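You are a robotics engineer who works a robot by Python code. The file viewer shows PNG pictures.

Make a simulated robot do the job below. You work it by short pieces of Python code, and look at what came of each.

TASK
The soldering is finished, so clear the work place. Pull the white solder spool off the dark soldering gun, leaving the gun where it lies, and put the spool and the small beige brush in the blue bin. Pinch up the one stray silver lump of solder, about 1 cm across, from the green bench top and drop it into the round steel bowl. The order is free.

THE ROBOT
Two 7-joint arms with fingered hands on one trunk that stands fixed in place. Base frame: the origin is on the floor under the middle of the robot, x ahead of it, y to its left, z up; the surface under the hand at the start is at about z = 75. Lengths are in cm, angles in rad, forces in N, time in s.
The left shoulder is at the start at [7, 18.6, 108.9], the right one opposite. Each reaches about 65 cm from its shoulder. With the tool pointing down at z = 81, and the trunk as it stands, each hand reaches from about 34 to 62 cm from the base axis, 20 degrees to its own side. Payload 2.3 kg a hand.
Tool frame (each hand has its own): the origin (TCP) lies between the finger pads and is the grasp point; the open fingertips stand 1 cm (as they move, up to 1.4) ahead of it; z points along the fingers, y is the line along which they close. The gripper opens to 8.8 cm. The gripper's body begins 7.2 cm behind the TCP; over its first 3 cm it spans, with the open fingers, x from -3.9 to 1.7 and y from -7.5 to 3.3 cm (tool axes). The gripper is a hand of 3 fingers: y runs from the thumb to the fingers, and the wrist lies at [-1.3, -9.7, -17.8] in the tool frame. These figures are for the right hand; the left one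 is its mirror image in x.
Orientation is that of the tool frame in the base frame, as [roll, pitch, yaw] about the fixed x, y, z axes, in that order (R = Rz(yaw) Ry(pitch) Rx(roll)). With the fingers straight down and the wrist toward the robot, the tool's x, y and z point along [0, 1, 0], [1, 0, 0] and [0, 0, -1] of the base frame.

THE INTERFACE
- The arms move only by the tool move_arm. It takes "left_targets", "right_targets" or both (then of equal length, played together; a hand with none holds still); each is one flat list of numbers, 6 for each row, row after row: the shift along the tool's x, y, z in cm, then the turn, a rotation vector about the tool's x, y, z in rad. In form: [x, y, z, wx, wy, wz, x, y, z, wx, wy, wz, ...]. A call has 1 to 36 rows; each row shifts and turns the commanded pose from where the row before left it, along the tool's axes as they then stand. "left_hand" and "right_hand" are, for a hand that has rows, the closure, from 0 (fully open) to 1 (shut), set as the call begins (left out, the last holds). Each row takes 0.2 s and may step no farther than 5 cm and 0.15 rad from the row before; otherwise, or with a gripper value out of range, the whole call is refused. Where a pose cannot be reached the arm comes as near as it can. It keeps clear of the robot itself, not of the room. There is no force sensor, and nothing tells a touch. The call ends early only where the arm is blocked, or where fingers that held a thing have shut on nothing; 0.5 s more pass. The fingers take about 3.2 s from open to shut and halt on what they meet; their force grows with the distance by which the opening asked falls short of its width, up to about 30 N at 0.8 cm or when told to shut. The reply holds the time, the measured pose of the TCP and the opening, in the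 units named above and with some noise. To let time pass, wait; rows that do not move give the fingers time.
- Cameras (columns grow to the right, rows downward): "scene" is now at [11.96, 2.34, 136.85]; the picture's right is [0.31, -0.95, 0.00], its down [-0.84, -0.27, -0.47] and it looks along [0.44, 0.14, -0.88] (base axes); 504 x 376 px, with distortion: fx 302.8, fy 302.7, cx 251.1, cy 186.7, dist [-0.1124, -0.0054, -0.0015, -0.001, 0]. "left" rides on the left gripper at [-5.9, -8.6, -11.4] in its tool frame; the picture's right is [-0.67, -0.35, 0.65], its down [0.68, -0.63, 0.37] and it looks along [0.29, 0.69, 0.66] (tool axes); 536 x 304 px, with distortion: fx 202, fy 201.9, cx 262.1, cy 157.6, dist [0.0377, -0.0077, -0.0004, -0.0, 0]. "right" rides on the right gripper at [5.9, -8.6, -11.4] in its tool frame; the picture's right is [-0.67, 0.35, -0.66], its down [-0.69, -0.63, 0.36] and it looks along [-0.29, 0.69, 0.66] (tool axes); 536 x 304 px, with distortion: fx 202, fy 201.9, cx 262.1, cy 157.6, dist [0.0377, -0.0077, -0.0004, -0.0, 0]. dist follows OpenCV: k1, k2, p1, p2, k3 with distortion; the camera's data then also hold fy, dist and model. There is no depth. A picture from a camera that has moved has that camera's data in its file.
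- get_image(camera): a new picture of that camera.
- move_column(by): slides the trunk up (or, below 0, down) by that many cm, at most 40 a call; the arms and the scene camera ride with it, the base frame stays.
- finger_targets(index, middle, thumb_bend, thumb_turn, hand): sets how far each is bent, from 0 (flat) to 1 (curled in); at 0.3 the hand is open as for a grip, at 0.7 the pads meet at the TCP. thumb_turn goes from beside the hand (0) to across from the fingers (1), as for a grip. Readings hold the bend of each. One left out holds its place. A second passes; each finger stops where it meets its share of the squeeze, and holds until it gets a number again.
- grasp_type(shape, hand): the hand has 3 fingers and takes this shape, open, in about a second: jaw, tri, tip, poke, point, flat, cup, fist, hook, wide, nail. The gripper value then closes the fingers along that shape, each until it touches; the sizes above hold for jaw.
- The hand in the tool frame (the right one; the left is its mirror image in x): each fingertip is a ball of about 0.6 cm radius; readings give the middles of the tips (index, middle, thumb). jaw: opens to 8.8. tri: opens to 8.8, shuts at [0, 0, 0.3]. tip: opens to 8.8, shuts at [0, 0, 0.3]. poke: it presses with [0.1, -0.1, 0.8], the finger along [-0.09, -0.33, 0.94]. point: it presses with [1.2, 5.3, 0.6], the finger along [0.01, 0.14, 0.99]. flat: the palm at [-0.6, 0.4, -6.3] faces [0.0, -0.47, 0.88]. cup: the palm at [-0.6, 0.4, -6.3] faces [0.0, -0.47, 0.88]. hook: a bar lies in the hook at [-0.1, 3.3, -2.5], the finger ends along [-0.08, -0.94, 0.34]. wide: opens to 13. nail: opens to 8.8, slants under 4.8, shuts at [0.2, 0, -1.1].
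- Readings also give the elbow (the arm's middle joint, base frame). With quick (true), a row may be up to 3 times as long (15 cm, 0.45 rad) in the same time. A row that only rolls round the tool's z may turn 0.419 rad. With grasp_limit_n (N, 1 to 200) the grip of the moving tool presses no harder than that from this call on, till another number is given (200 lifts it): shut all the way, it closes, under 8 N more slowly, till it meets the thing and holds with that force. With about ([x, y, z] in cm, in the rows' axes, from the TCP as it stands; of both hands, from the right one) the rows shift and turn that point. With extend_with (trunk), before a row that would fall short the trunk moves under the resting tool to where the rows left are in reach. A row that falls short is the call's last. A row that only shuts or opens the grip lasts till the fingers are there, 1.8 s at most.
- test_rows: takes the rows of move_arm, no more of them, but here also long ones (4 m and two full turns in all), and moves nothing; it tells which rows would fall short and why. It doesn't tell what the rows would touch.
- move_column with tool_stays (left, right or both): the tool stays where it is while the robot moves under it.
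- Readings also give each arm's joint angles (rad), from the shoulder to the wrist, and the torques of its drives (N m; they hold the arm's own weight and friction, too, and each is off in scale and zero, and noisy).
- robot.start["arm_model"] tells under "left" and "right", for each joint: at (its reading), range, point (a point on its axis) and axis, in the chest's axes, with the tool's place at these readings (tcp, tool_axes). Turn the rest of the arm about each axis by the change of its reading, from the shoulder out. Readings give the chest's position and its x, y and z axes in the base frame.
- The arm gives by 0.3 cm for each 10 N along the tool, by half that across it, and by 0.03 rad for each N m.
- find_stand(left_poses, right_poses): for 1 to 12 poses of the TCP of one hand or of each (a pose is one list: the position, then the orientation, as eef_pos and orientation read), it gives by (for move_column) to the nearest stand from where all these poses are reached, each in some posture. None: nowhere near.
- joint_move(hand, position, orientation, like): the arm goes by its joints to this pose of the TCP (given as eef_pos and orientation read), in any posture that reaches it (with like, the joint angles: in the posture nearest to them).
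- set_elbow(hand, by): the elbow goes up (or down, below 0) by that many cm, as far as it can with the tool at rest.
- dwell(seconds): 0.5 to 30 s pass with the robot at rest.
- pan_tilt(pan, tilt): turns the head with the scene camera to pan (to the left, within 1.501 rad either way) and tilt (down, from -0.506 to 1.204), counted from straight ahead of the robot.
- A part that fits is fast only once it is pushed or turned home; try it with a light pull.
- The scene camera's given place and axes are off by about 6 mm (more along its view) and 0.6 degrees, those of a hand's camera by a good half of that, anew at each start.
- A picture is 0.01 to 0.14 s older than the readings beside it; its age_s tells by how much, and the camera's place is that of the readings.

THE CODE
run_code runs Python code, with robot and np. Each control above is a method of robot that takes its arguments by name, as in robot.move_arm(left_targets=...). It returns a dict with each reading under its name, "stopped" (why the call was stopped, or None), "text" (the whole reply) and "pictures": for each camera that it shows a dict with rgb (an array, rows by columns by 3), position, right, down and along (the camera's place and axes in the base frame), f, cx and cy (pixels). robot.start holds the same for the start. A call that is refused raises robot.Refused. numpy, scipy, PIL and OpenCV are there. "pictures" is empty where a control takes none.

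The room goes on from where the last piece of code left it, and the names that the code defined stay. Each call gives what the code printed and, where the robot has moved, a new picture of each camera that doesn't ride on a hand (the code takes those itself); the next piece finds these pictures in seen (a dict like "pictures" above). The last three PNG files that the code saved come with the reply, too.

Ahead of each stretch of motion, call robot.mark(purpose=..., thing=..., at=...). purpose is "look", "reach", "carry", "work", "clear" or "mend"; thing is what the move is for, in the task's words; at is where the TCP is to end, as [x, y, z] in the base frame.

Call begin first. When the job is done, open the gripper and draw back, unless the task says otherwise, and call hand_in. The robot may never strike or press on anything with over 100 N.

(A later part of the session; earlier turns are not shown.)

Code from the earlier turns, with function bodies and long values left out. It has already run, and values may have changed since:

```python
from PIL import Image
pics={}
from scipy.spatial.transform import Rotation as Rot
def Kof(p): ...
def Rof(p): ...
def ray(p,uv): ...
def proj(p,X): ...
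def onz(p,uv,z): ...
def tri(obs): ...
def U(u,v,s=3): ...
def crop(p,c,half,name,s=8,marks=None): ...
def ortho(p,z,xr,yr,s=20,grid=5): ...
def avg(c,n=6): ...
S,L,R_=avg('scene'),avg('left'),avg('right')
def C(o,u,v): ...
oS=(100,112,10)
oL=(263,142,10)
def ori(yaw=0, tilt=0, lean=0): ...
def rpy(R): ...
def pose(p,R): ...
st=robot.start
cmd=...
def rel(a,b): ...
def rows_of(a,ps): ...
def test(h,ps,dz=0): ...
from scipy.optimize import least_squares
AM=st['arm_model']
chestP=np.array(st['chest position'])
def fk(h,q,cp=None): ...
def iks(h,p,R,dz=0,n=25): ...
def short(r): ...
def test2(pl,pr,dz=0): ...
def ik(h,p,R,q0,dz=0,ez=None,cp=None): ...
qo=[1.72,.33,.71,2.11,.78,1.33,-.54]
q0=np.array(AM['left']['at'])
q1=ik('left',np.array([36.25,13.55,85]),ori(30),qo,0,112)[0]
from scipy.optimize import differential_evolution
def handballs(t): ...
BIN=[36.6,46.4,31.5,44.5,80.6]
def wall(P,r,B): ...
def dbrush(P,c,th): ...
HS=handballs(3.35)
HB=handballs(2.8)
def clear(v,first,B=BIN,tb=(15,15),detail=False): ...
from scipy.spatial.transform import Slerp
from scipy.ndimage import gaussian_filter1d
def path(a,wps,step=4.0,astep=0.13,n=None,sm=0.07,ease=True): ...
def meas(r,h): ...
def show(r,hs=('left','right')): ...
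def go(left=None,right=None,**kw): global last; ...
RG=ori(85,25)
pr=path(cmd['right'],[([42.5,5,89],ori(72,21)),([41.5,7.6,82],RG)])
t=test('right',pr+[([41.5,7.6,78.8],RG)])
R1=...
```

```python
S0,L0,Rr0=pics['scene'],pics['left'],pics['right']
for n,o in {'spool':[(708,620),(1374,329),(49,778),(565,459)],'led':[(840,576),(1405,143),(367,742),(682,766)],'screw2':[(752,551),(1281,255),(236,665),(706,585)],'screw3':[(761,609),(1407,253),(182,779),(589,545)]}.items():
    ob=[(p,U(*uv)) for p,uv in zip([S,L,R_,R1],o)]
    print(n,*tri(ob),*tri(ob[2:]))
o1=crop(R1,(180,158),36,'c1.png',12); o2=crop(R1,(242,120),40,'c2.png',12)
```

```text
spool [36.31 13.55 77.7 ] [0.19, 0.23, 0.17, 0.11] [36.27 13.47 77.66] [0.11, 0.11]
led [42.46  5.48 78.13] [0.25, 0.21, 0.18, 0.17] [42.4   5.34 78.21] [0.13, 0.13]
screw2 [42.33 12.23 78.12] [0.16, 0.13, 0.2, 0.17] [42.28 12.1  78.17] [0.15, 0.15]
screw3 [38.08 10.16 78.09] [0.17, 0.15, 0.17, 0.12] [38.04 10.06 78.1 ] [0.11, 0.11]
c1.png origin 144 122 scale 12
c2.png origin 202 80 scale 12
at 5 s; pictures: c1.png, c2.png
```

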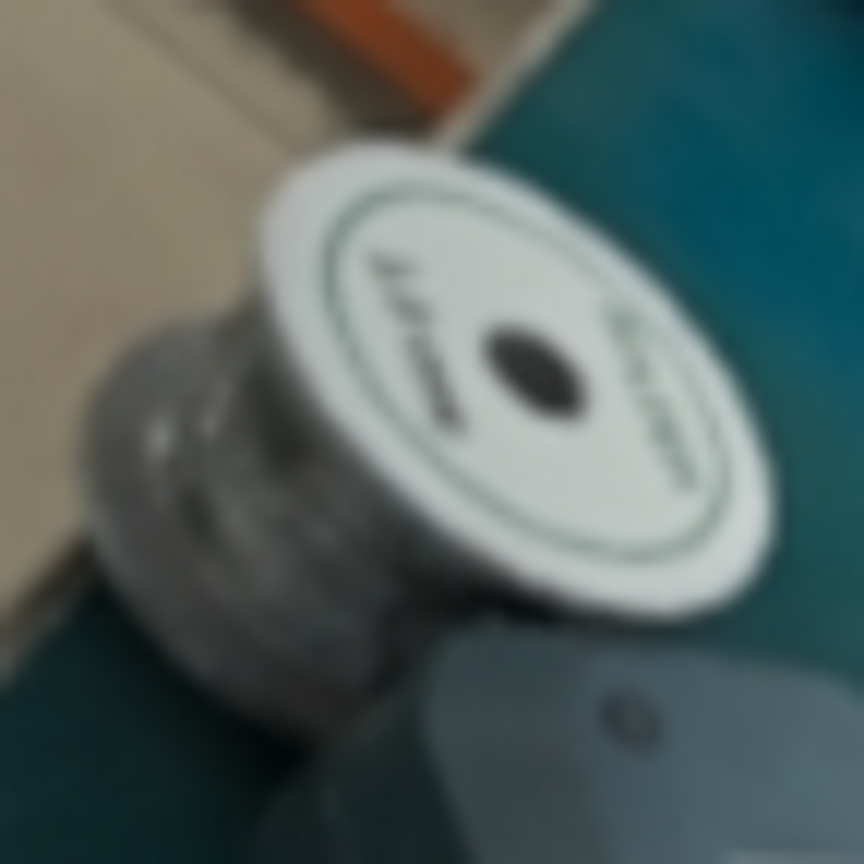

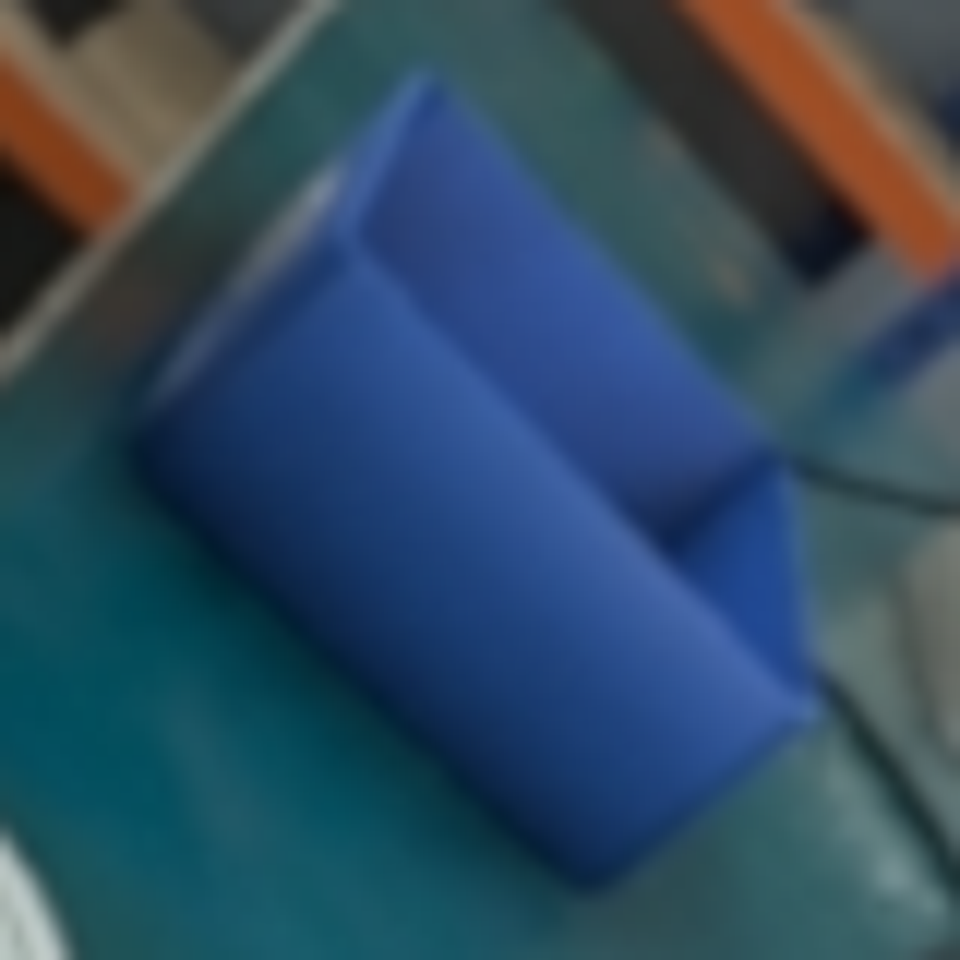

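```python
for n,a,b,c in [('FL',(285,162),(70,500),(778,450)),('FR',(785,292),(528,62),(810,705)),('NR',(607,648),(853,415),(345,238)),('NL',(80,495),(278,895),(425,75))]:
    print(n,*tri([(S,C(oS,*a)),(L,C(oL,*b)),(R1,C(o2,*c))]))
tt=np.linspace(0,2*np.pi,40); circ=lambda c,r,z:np.c_[c[0]+r*np.cos(tt),c[1]+r*np.sin(tt),np.full_like(tt,z)]
crop(R1,(180,158),36,'c1.png',12,np.vstack([proj(R1,circ((36.37,13.5),2.37,77.68)),proj(R1,circ((36.37,13.5),2.37,75.5)),proj(R1,circ((36.37,13.5),1.85,75.65))]))
Image.fromarray(np.hstack([ortho(p,80.3,(34,49),(29,47),36,1) for p in (S,L)])).save('o1.png')
def Fest(h,r,r0):
    q=r[h+'_joint angles']; a,b,pts,ax=fk(h,q,r['chest position'])
    J=np.array([np.cross(ax[i],(a-pts[i])/100) for i in range(7)])
    return np.linalg.lstsq(J,np.array(r[h+'_joint torques'])-np.array(r0[h+'_joint torques']),rcond=None)[0]
robot.mark(purpose='reach',thing='soldering gun (to steady it)',at=[41.6,7.5,78.75])
rh=last
r=go(right=[([41.6,7.5,z],RG) for z in (80.8,79.7,79.1,78.8)])
print(Fest('right',r,rh))
R2=avg('right',3); Image.fromarray(R2['rgb']).resize((1608,912),Image.LANCZOS).save('r1.png')
```

```text
FL [46.68 44.71 80.2 ] [0.23, 0.15, 0.17]
FR [46.78 31.34 80.18] [0.17, 0.1, 0.11]
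NR [36.91 31.21 80.11] [0.13, 0.16, 0.04]
NL [36.75 44.53 80.2 ] [0.26, 0.24, 0.05]
c1.png origin 144 122 scale 12
t 6.3 stopped None chest [0.49, 0.07, 108.91]
right [41.58  7.52 78.84] err [-0.02  0.02  0.04] [-0.24 -0.16  0.2 ] open 0.0 [0.71, 0.93, 1.0, 1.0] [[0.23, 0.0, 0.28], [-0.76, -0.3, -4.05], [0.53, -0.33, -3.4]]
  q [1.412, 0.188, 0.923, 1.127, 0.398, -0.49, -2.115] tau [6.25, -0.77, 2.0, -0.95, 0.08, -0.17, -0.01] elbow [29.31, -21.19, 104.14]
right joints allow a turn about the tool's z of [2.618, -0.524]
[ 0.56  1.75 -2.92]
at 6 s; pictures: scene, c1.png, o1.png, r1.png
```

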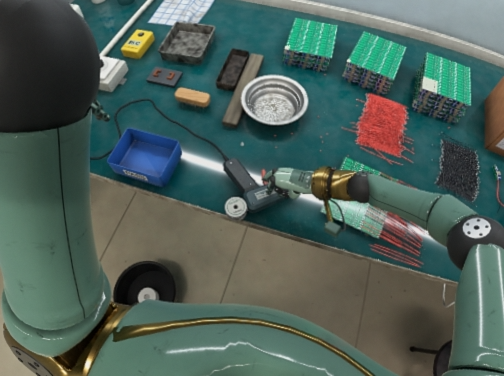

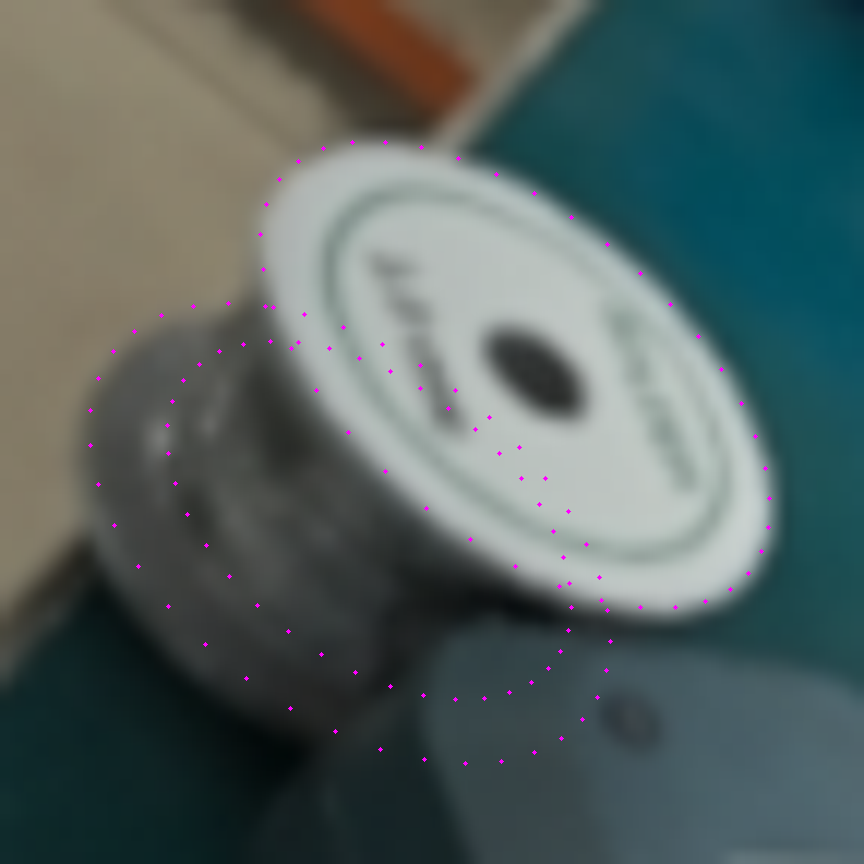

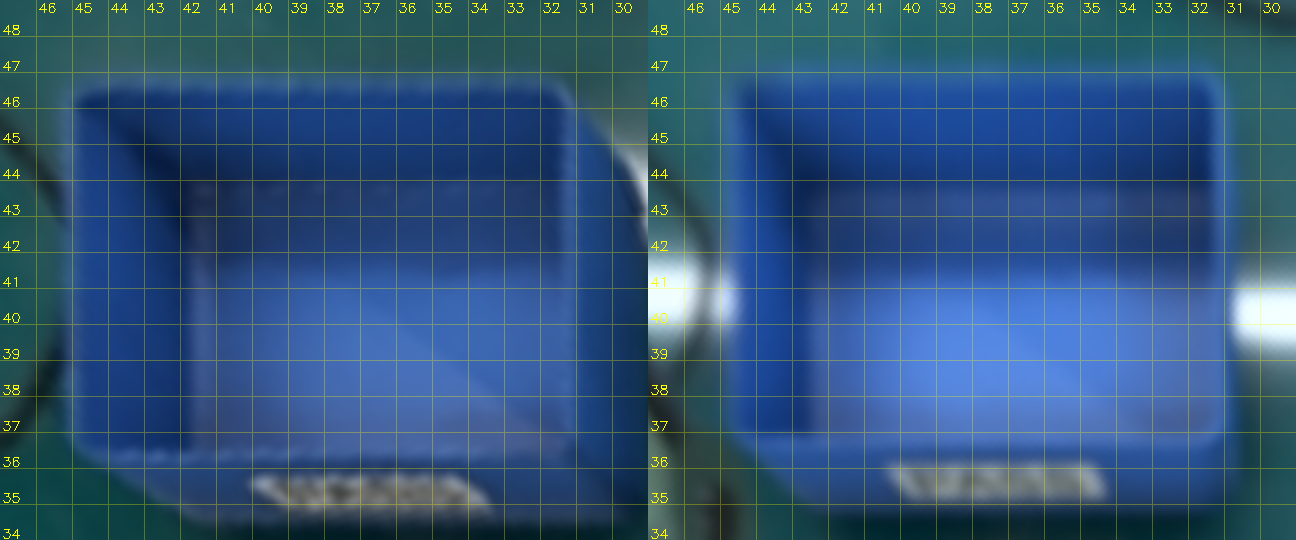

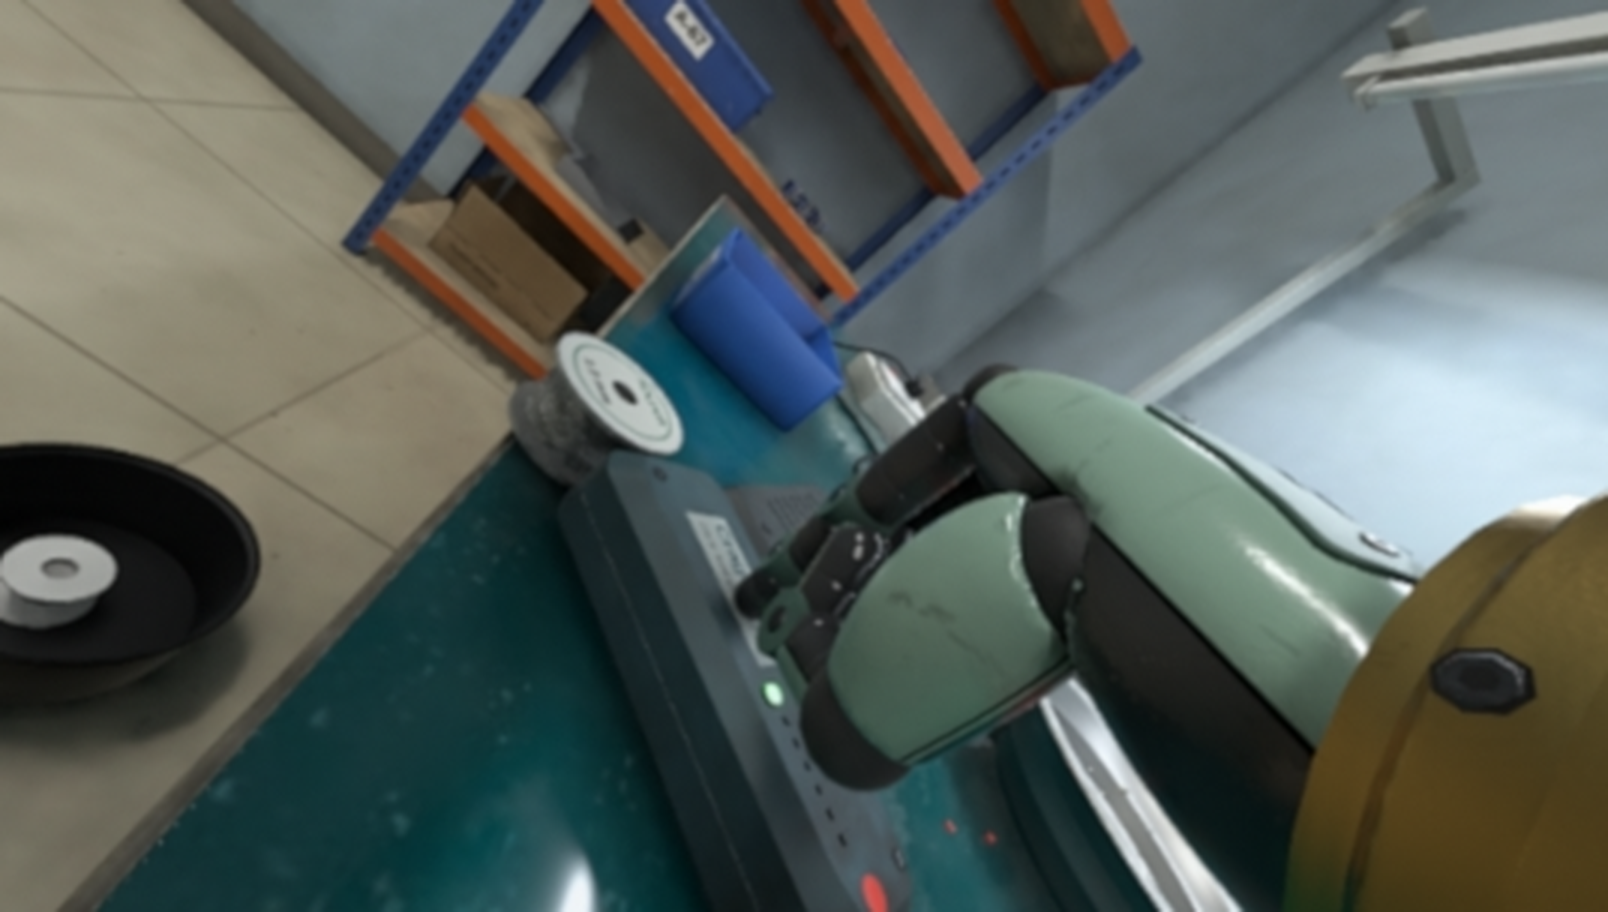

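```python
SP=np.array([36.3,13.55]); RS=ori(32)
q1=ik('left',np.r_[SP,84],RS,qo,0,111)[0]; print(q1)
pr_,Rr_=cmd['right']
rp=np.array([[5.9,-8.6,-11.4],[-1.3,-6,-13],[-1.3,-2,-8.5],[0,1.5,-6],[0,2.5,-3.5]])@Rr_.T+pr_; print(rp)
mn=99
for s in np.linspace(.5,1,6):
    a,b,pts,_=fk('left',q0+(q1-q0)*s); lp=np.array([[-5.9,-8.6,-11.4],[0,-5,0],[-.5,5,0]])@b.T+a
    D=np.linalg.norm(lp[:,None]-rp[None],axis=2); mn=min(mn,D.min()); print(lp[0],lp[1],D.min(1))
lc=RS@[-5.9,-8.6,-11.4]+np.r_[SP,77.3]; print(lc,np.linalg.norm(rp-lc,axis=1))
if mn>7:
    robot.mark(purpose='reach',thing='white solder spool',at=[36.3,13.55,77.3])
    r=robot.joint_move(hand='left',position=[36.3,13.55,84.],orientation=[float(v) for v in rpy(RS)],like=[float(v) for v in q1]); last=r
    cmd['left']=(np.r_[SP,84.],RS); show(r)
    L1=avg('left',3); Image.fromarray(L1['rgb']).resize((1608,912),Image.LANCZOS).save('l1.png')
    R3=avg('right',3); Image.fromarray(R3['rgb']).resize((1608,912),Image.LANCZOS).save('r1.png')
    Image.fromarray(ortho(L1,77.7,(30,48),(2,22),40,1)).save('o1.png')
```

```text
[ 1.73  0.54  1.04  2.24  0.92  1.59 -0.77]
[[34.62 -4.55 85.5 ]
 [41.94 -3.5  88.05]
 [42.42  2.   85.66]
 [41.5   6.33 84.87]
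 [41.67  8.28 83.03]]
[31.05 14.22 95.81] [41.38 16.73 87.77] [17.06  9.69 15.53]
[32.06 11.08 94.57] [41.81 15.06 86.4 ] [14.34  7.57 14.65]
[32.78  8.49 93.95] [41.05 14.   85.06] [12.77  6.1  13.29]
[33.09  6.51 93.85] [39.03 13.14 83.92] [12.3   5.6  11.38]
[32.88  5.03 94.28] [35.91 12.13 83.41] [12.82  6.94  9.2 ]
[32.13  3.99 95.4 ] [32.06 10.9  84.  ] [13.31 10.01  7.6 ]
[32.13  3.99 88.7 ] [ 9.45 12.36 10.91 10.38 11.9 ]
at 6 s; pictures: none, as the robot has not moved
```

```python
q1=ik('left',np.r_[SP,85],RS,qo,0,111)[0]
robot.mark(purpose='reach',thing='white solder spool',at=[36.3,13.55,77.3])
r=robot.joint_move(hand='left',position=[36.3,13.55,85.],orientation=[float(v) for v in rpy(RS)],like=[float(v) for v in q1]); last=r
cmd['left']=(np.r_[SP,85.],RS); show(r)
L1=avg('left',3); Image.fromarray(L1['rgb']).resize((1608,912),Image.LANCZOS).save('l1.png')
R3=avg('right',3); Image.fromarray(R3['rgb']).resize((1608,912),Image.LANCZOS).save('r1.png')
Image.fromarray(ortho(L1,77.7,(30,48),(2,22),40,1)).save('o1.png')
```

```text
t 10.4 stopped None chest [0.6, 0.1, 108.94]
left [36.39 13.53 84.89] err [ 0.09 -0.02 -0.11] [ 0.03  0.11 -0.1 ] open 8.76 [0.3, 0.3, 0.3, 0.97] [[-0.45, 4.91, 0.23], [0.89, 5.01, 0.26], [-0.04, -4.98, 0.1]]
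  q [1.759, 0.541, 1.065, 2.272, 0.949, 1.611, -0.768] tau [4.88, -0.34, 2.41, 0.18, -0.28, 0.22, 0.08] elbow [27.58, 28.59, 111.55]
right [41.46  7.44 78.95] err [-0.14 -0.06  0.15] [-0.24 -0.16  0.2 ] open 0.0 [0.71, 0.93, 1.0, 1.0] [[0.18, 0.16, 0.31], [-0.78, -0.27, -3.93], [0.53, -0.33, -3.4]]
  q [1.414, 0.192, 0.925, 1.136, 0.398, -0.485, -2.117] tau [5.53, -0.54, 2.45, -0.78, 0.12, -0.17, -0.04] elbow [29.64, -21.15, 104.32]
at 10 s; pictures: scene, l1.png, r1.png, o1.png
```

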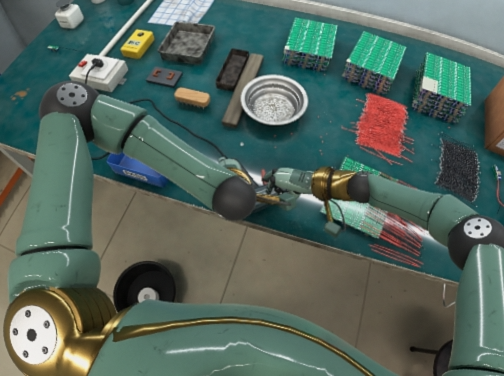

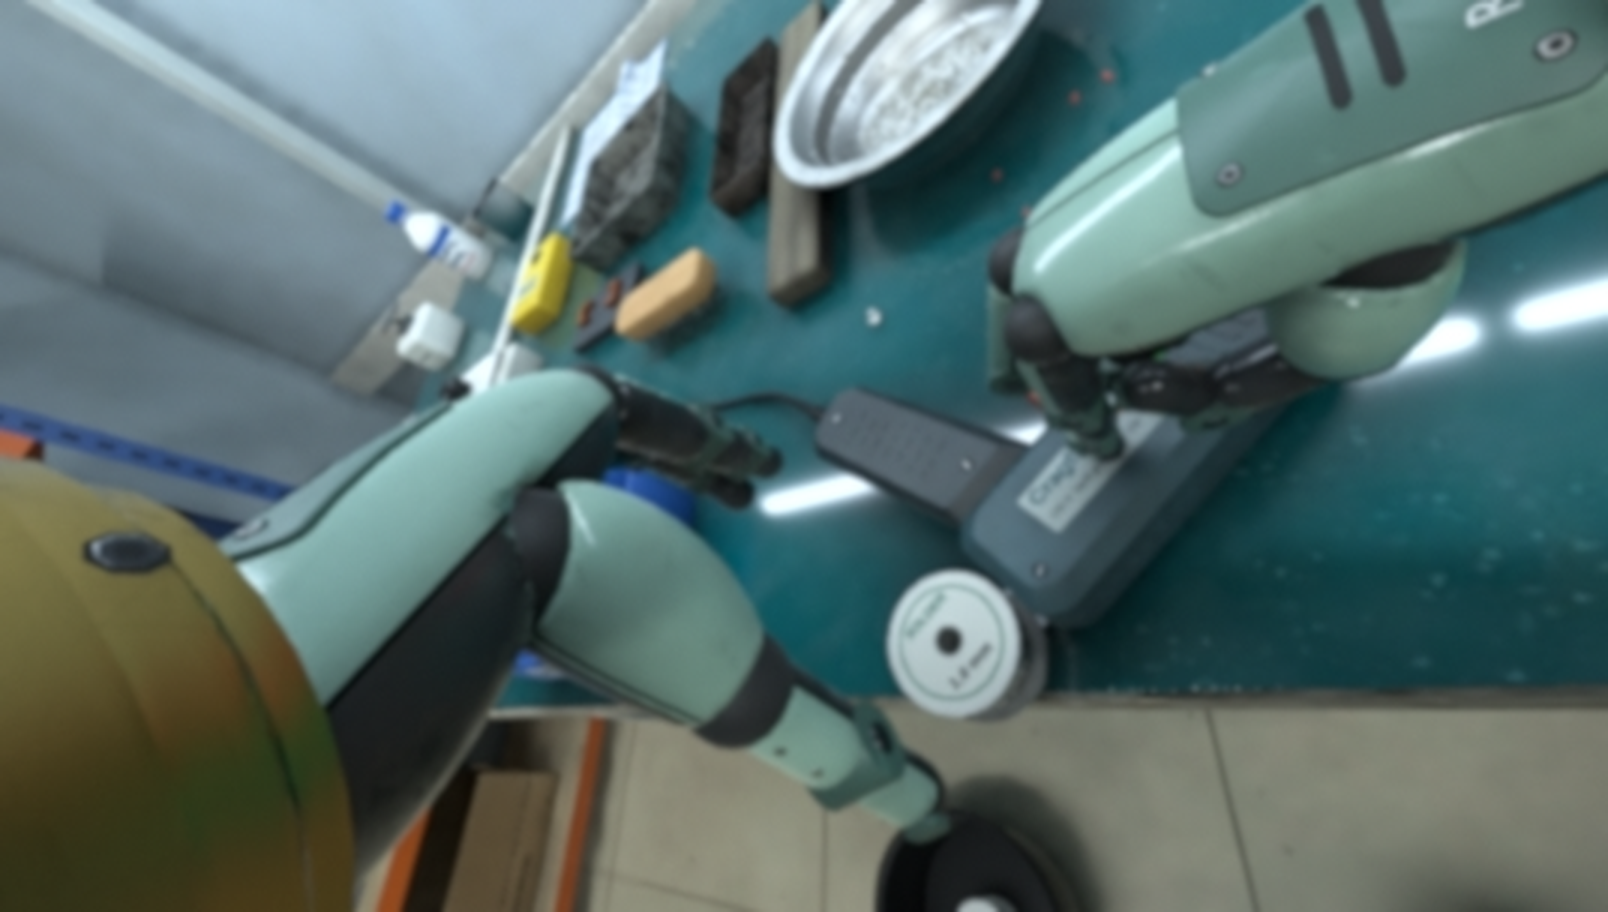

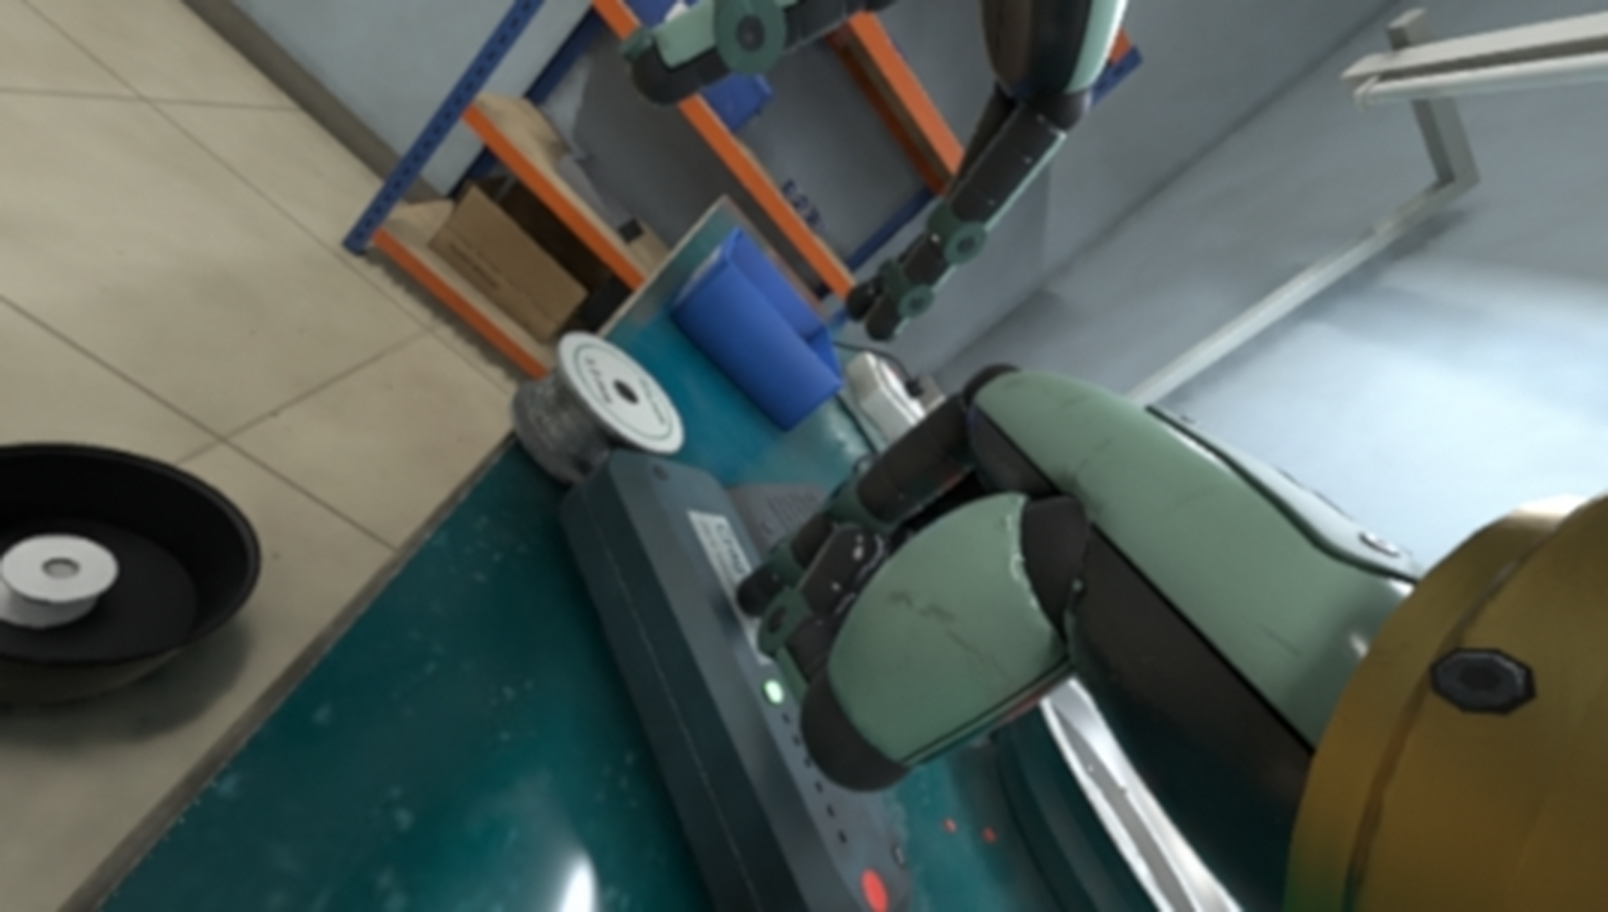

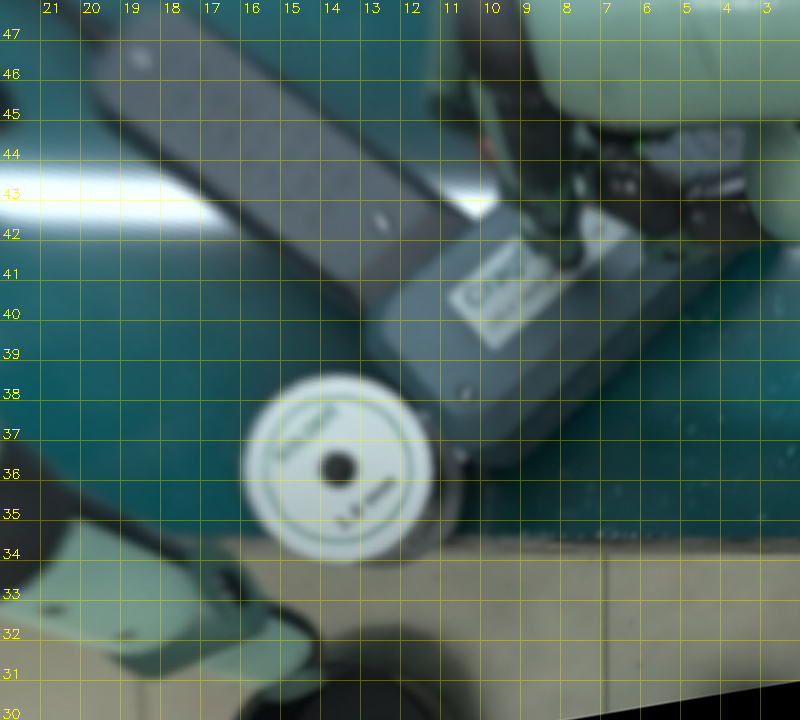

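```python
pl=[(np.r_[SP,z],RS) for z in (84,82.4,80.8,79.3,78.2,77.6,77.3)]
pr=[([41.6,7.5,z],RG) for z in np.linspace(78.8,78.62,8)[1:]]
print(test2(pl,pr))
r=go(left=pl,right=pr,left_hand=0.25); print(Fest('right',r,rh))
def snap(*cs):
    out=[]
    for c in cs:
        p=avg(c,3); im=Image.fromarray(p['rgb']); im.resize((im.width*3,im.height*3),Image.LANCZOS).save(c+'_.png'); out.append(p)
    return out
L2,R4=snap('left','right')
```

```text
every row is in reach
t 12.3 stopped None chest [0.49, 0.05, 108.95]
left [36.26 13.42 77.23] err [-0.04 -0.13 -0.07] [ 0.03  0.11 -0.1 ] open 6.61 [0.4, 0.4, 0.4, 0.99] [[-0.55, 3.85, 0.36], [0.85, 3.93, 0.33], [0.05, -3.95, 0.32]]
  q [1.546, 0.45, 0.913, 2.098, 0.717, 1.508, -0.668] tau [5.46, 0.11, 2.24, 0.37, -0.25, 0.24, 0.06] elbow [28.39, 27.15, 107.26]
right [41.44  7.45 78.9 ] err [-0.16 -0.05  0.28] [-0.42  0.05  0.17] open 0.0 [0.7, 0.93, 1.0, 1.0] [[0.18, 0.16, 0.31], [-0.8, -0.31, -3.98], [0.53, -0.33, -3.4]]
  q [1.408, 0.19, 0.927, 1.129, 0.398, -0.49, -2.119] tau [4.03, -0.43, 0.52, -0.64, -0.28, 0.11, -0.11] elbow [29.15, -21.31, 104.02]
left joints allow a turn about the tool's z of [4.538, -4.712]
right joints allow a turn about the tool's z of [1.222, -0.524]
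[-0.53  1.17 -7.71]
at 12 s; pictures: scene, left_.png, right_.png
```

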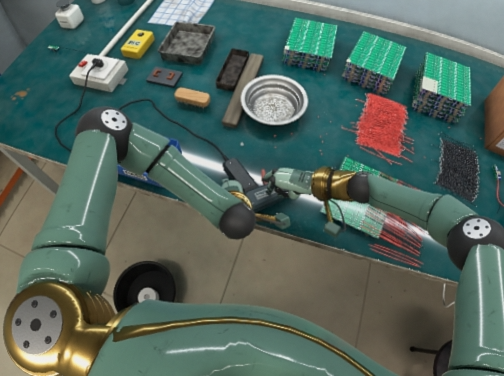

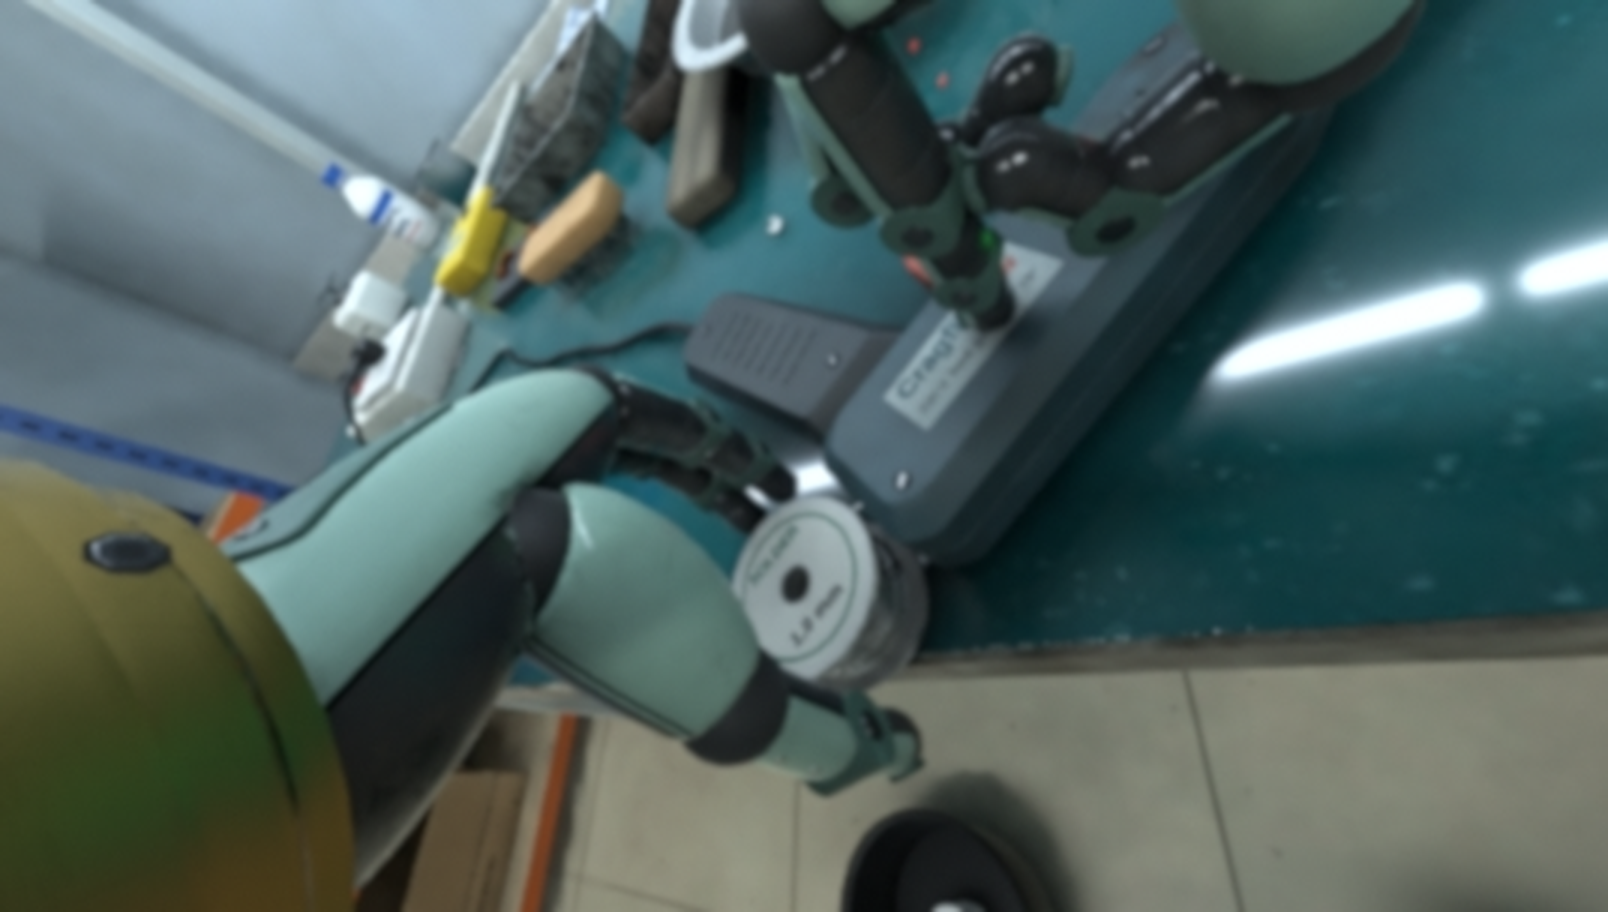

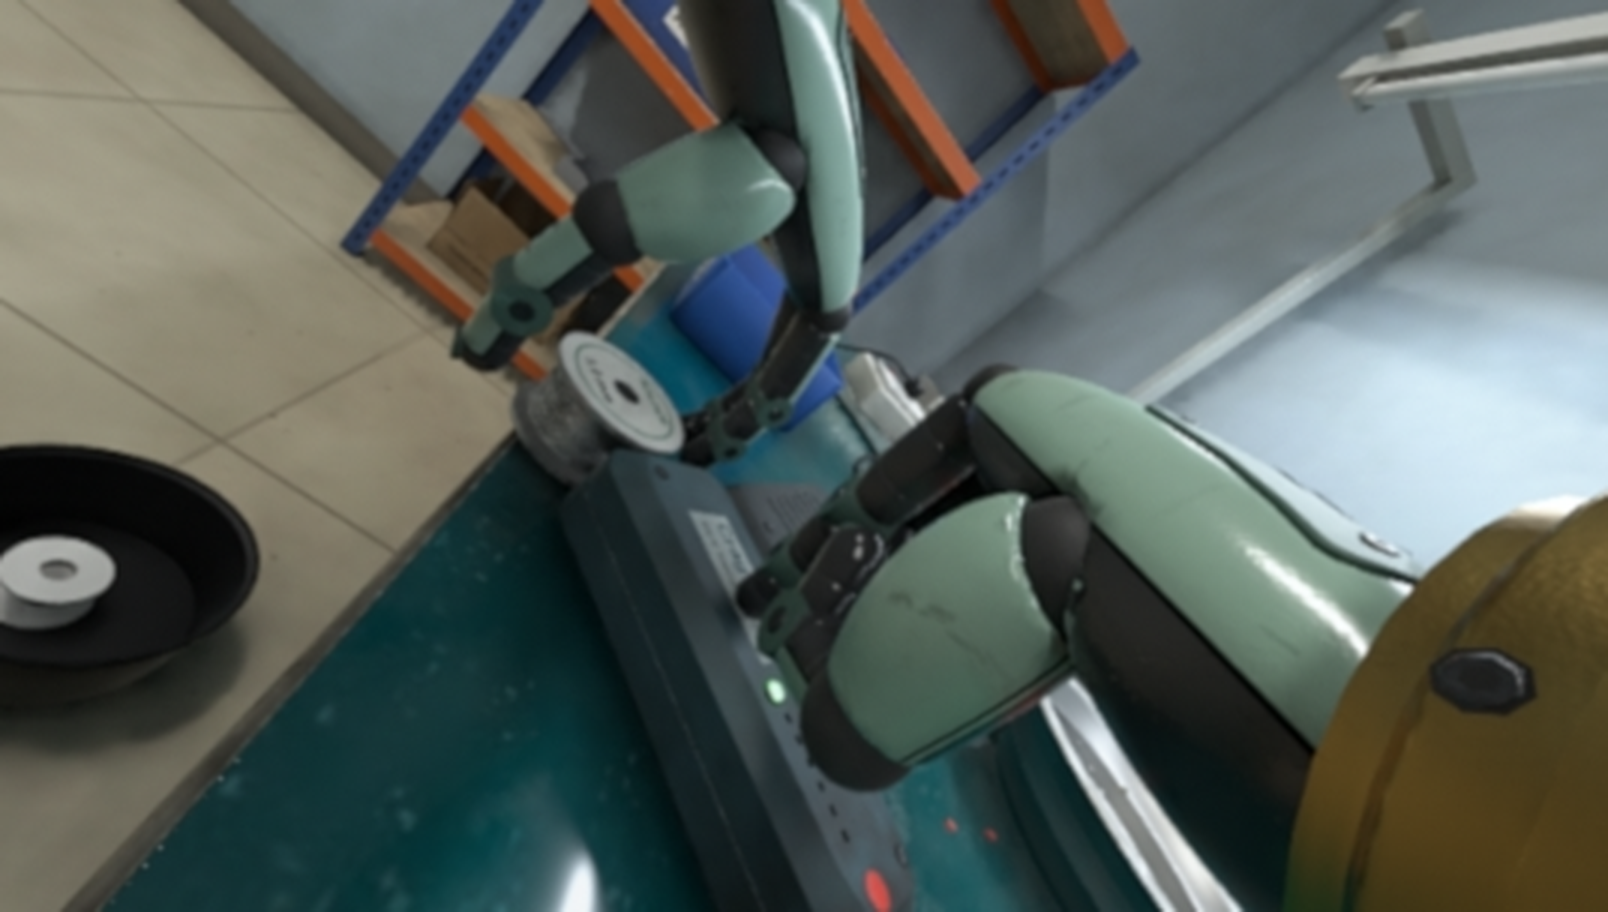

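```python
r=go(left=[([36.33,13.58,77.1],RS)]*6,left_hand=1.0,grasp_limit_n=20); rg=r; show(r,['right'])
L2,R4=snap('left','right')
```

```text
t 14.0 stopped None chest [0.51, 0.09, 108.94]
left [36.26 13.49 77.03] err [-0.07 -0.09 -0.07] [ 0.03  0.11 -0.1 ] open 3.82 [0.52, 0.53, 0.54, 1.0] [[-0.45, 2.46, 0.27], [0.91, 2.46, 0.3], [0.02, -2.64, 0.23]]
  q [1.543, 0.45, 0.909, 2.091, 0.71, 1.501, -0.668] tau [5.99, 0.29, 2.4, 0.48, -0.18, 0.31, 0.02] elbow [28.36, 27.05, 107.22]
left joints allow a turn about the tool's z of [4.538, -4.712]
t 14.0 stopped None chest [0.51, 0.09, 108.94]
right [41.63  7.38 78.79] err [ 0.03 -0.12  0.17] [-0.42  0.07  0.12] open 0.0 [0.71, 0.93, 1.0, 1.0] [[0.2, -0.01, 0.17], [-0.83, -0.27, -3.92], [0.53, -0.33, -3.4]]
  q [1.408, 0.19, 0.927, 1.131, 0.398, -0.489, -2.121] tau [3.81, -0.03, 0.89, -0.75, -0.24, 0.15, -0.16] elbow [29.15, -21.31, 104.02]
left joints allow a turn about the tool's z of [4.538, -4.712]
at 14 s; pictures: scene, left_.png, right_.png
```

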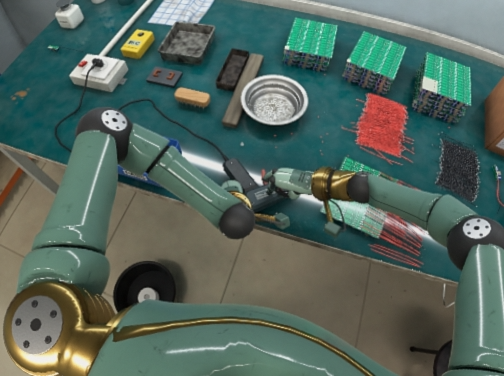

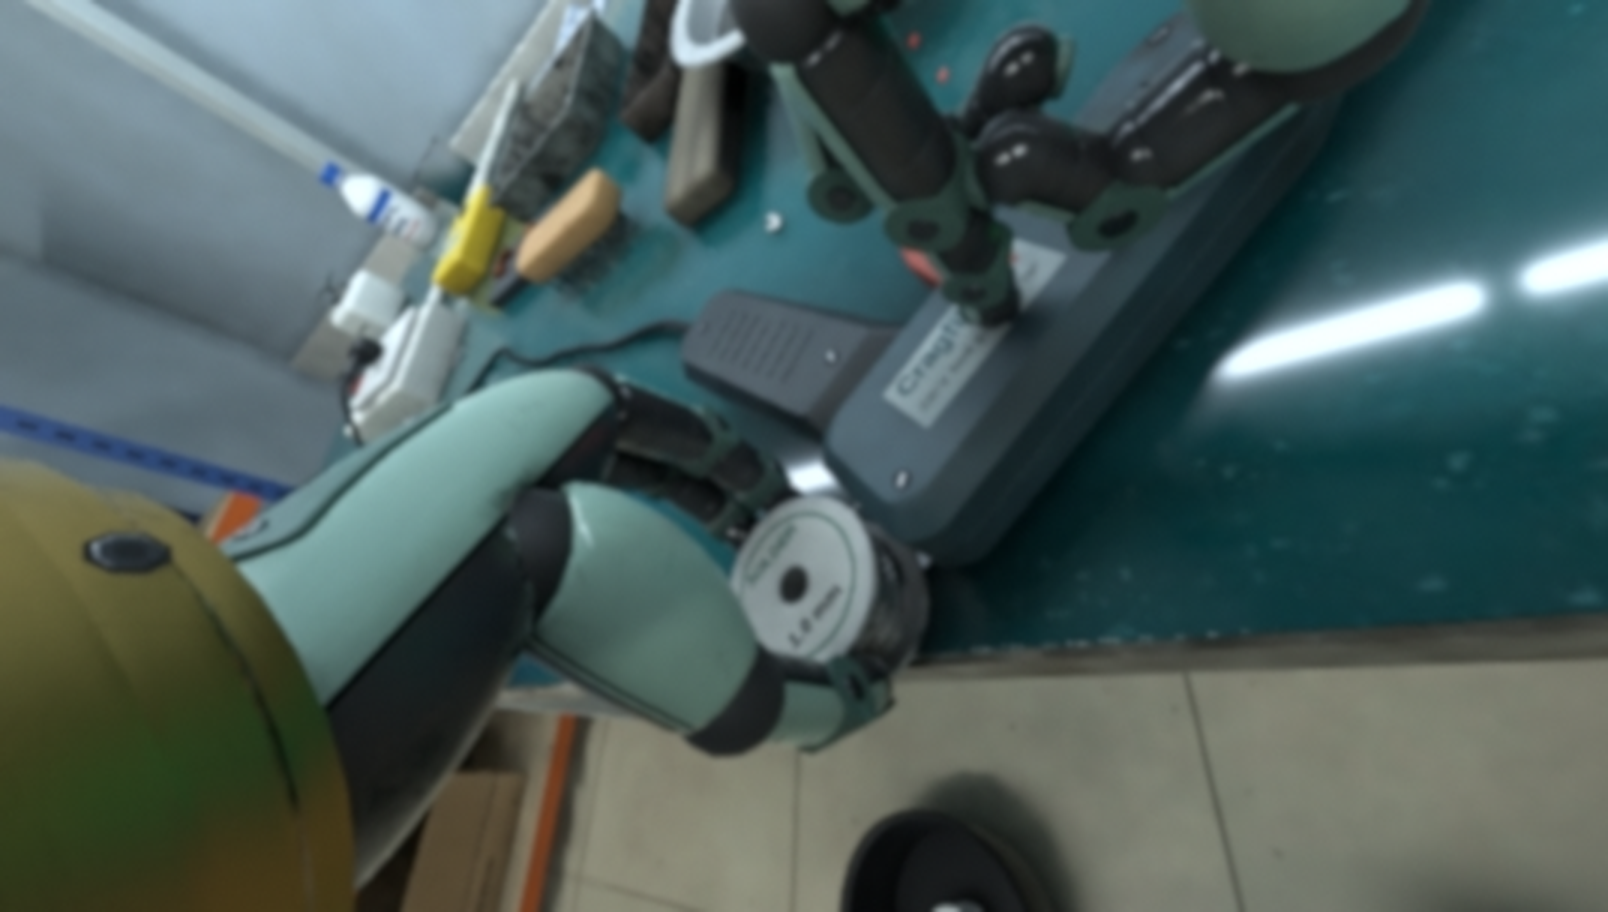

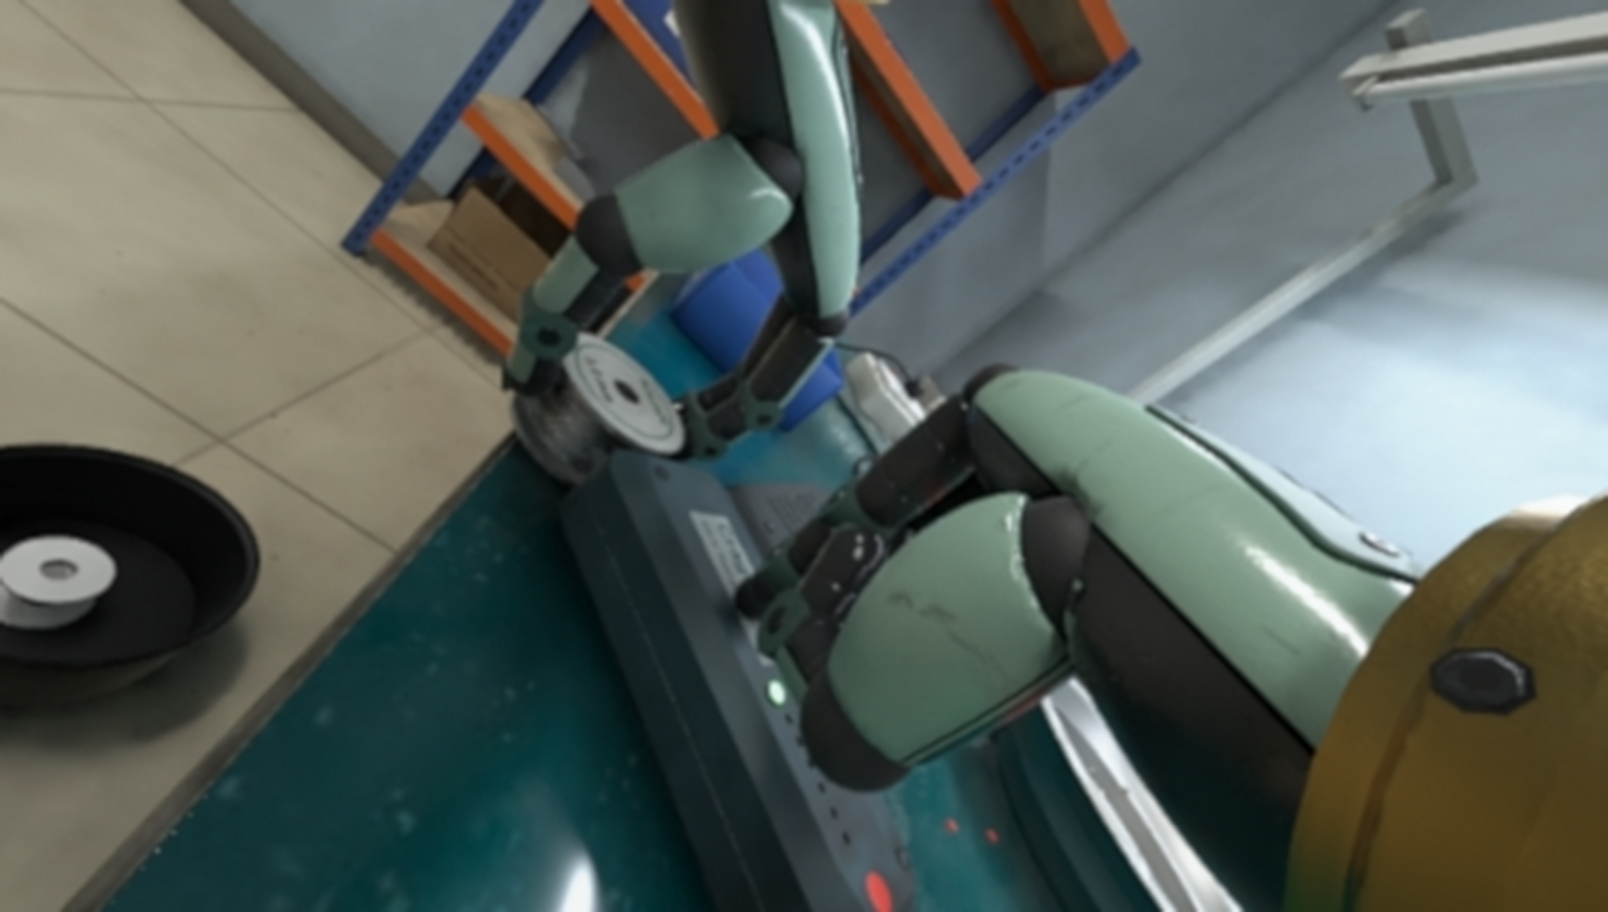

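```python
robot.mark(purpose='work',thing='white solder spool (pull it off the gun)',at=[36.33,13.58,81.0])
r=go(left=[([36.33,13.58,z],RS) for z in (77.3,77.55,77.85,78.2)]); show(r,['right'])
print(Fest('left',r,rg),Fest('right',r,rh))
L2,R4=snap('left','right')
```

```text
t 15.3 stopped None chest [0.49, 0.0, 108.94]
left [36.42 13.45 78.36] err [ 0.09 -0.13  0.16] [ 0.03  0.23 -0.1 ] open 3.64 [0.53, 0.54, 0.55, 1.0] [[-0.45, 2.46, 0.27], [1.06, 2.44, 0.39], [0.02, -2.64, 0.23]]
  q [1.562, 0.469, 0.941, 2.122, 0.737, 1.527, -0.691] tau [5.45, -0.28, 2.36, 0.17, -0.34, 0.27, 0.07] elbow [28.22, 27.37, 107.43]
left joints allow a turn about the tool's z of [4.538, -4.712]
t 15.3 stopped None chest [0.49, 0.0, 108.94]
right [41.58  7.47 78.7 ] err [-0.02 -0.03  0.08] [-0.42  0.07  0.12] open 0.0 [0.7, 0.93, 1.0, 1.0] [[0.1, 0.2, 0.37], [-0.83, -0.27, -3.92], [0.53, -0.33, -3.4]]
  q [1.408, 0.19, 0.925, 1.129, 0.398, -0.49, -2.119] tau [4.84, -0.6, 1.53, -0.67, -0.07, 0.06, -0.1] elbow [29.15, -21.31, 104.02]
left joints allow a turn about the tool's z of [4.538, -4.712]
[ 1.64 -1.31 -3.36] [ 0.07  1.98 -5.68]
at 15 s; pictures: scene, left_.png, right_.png
```

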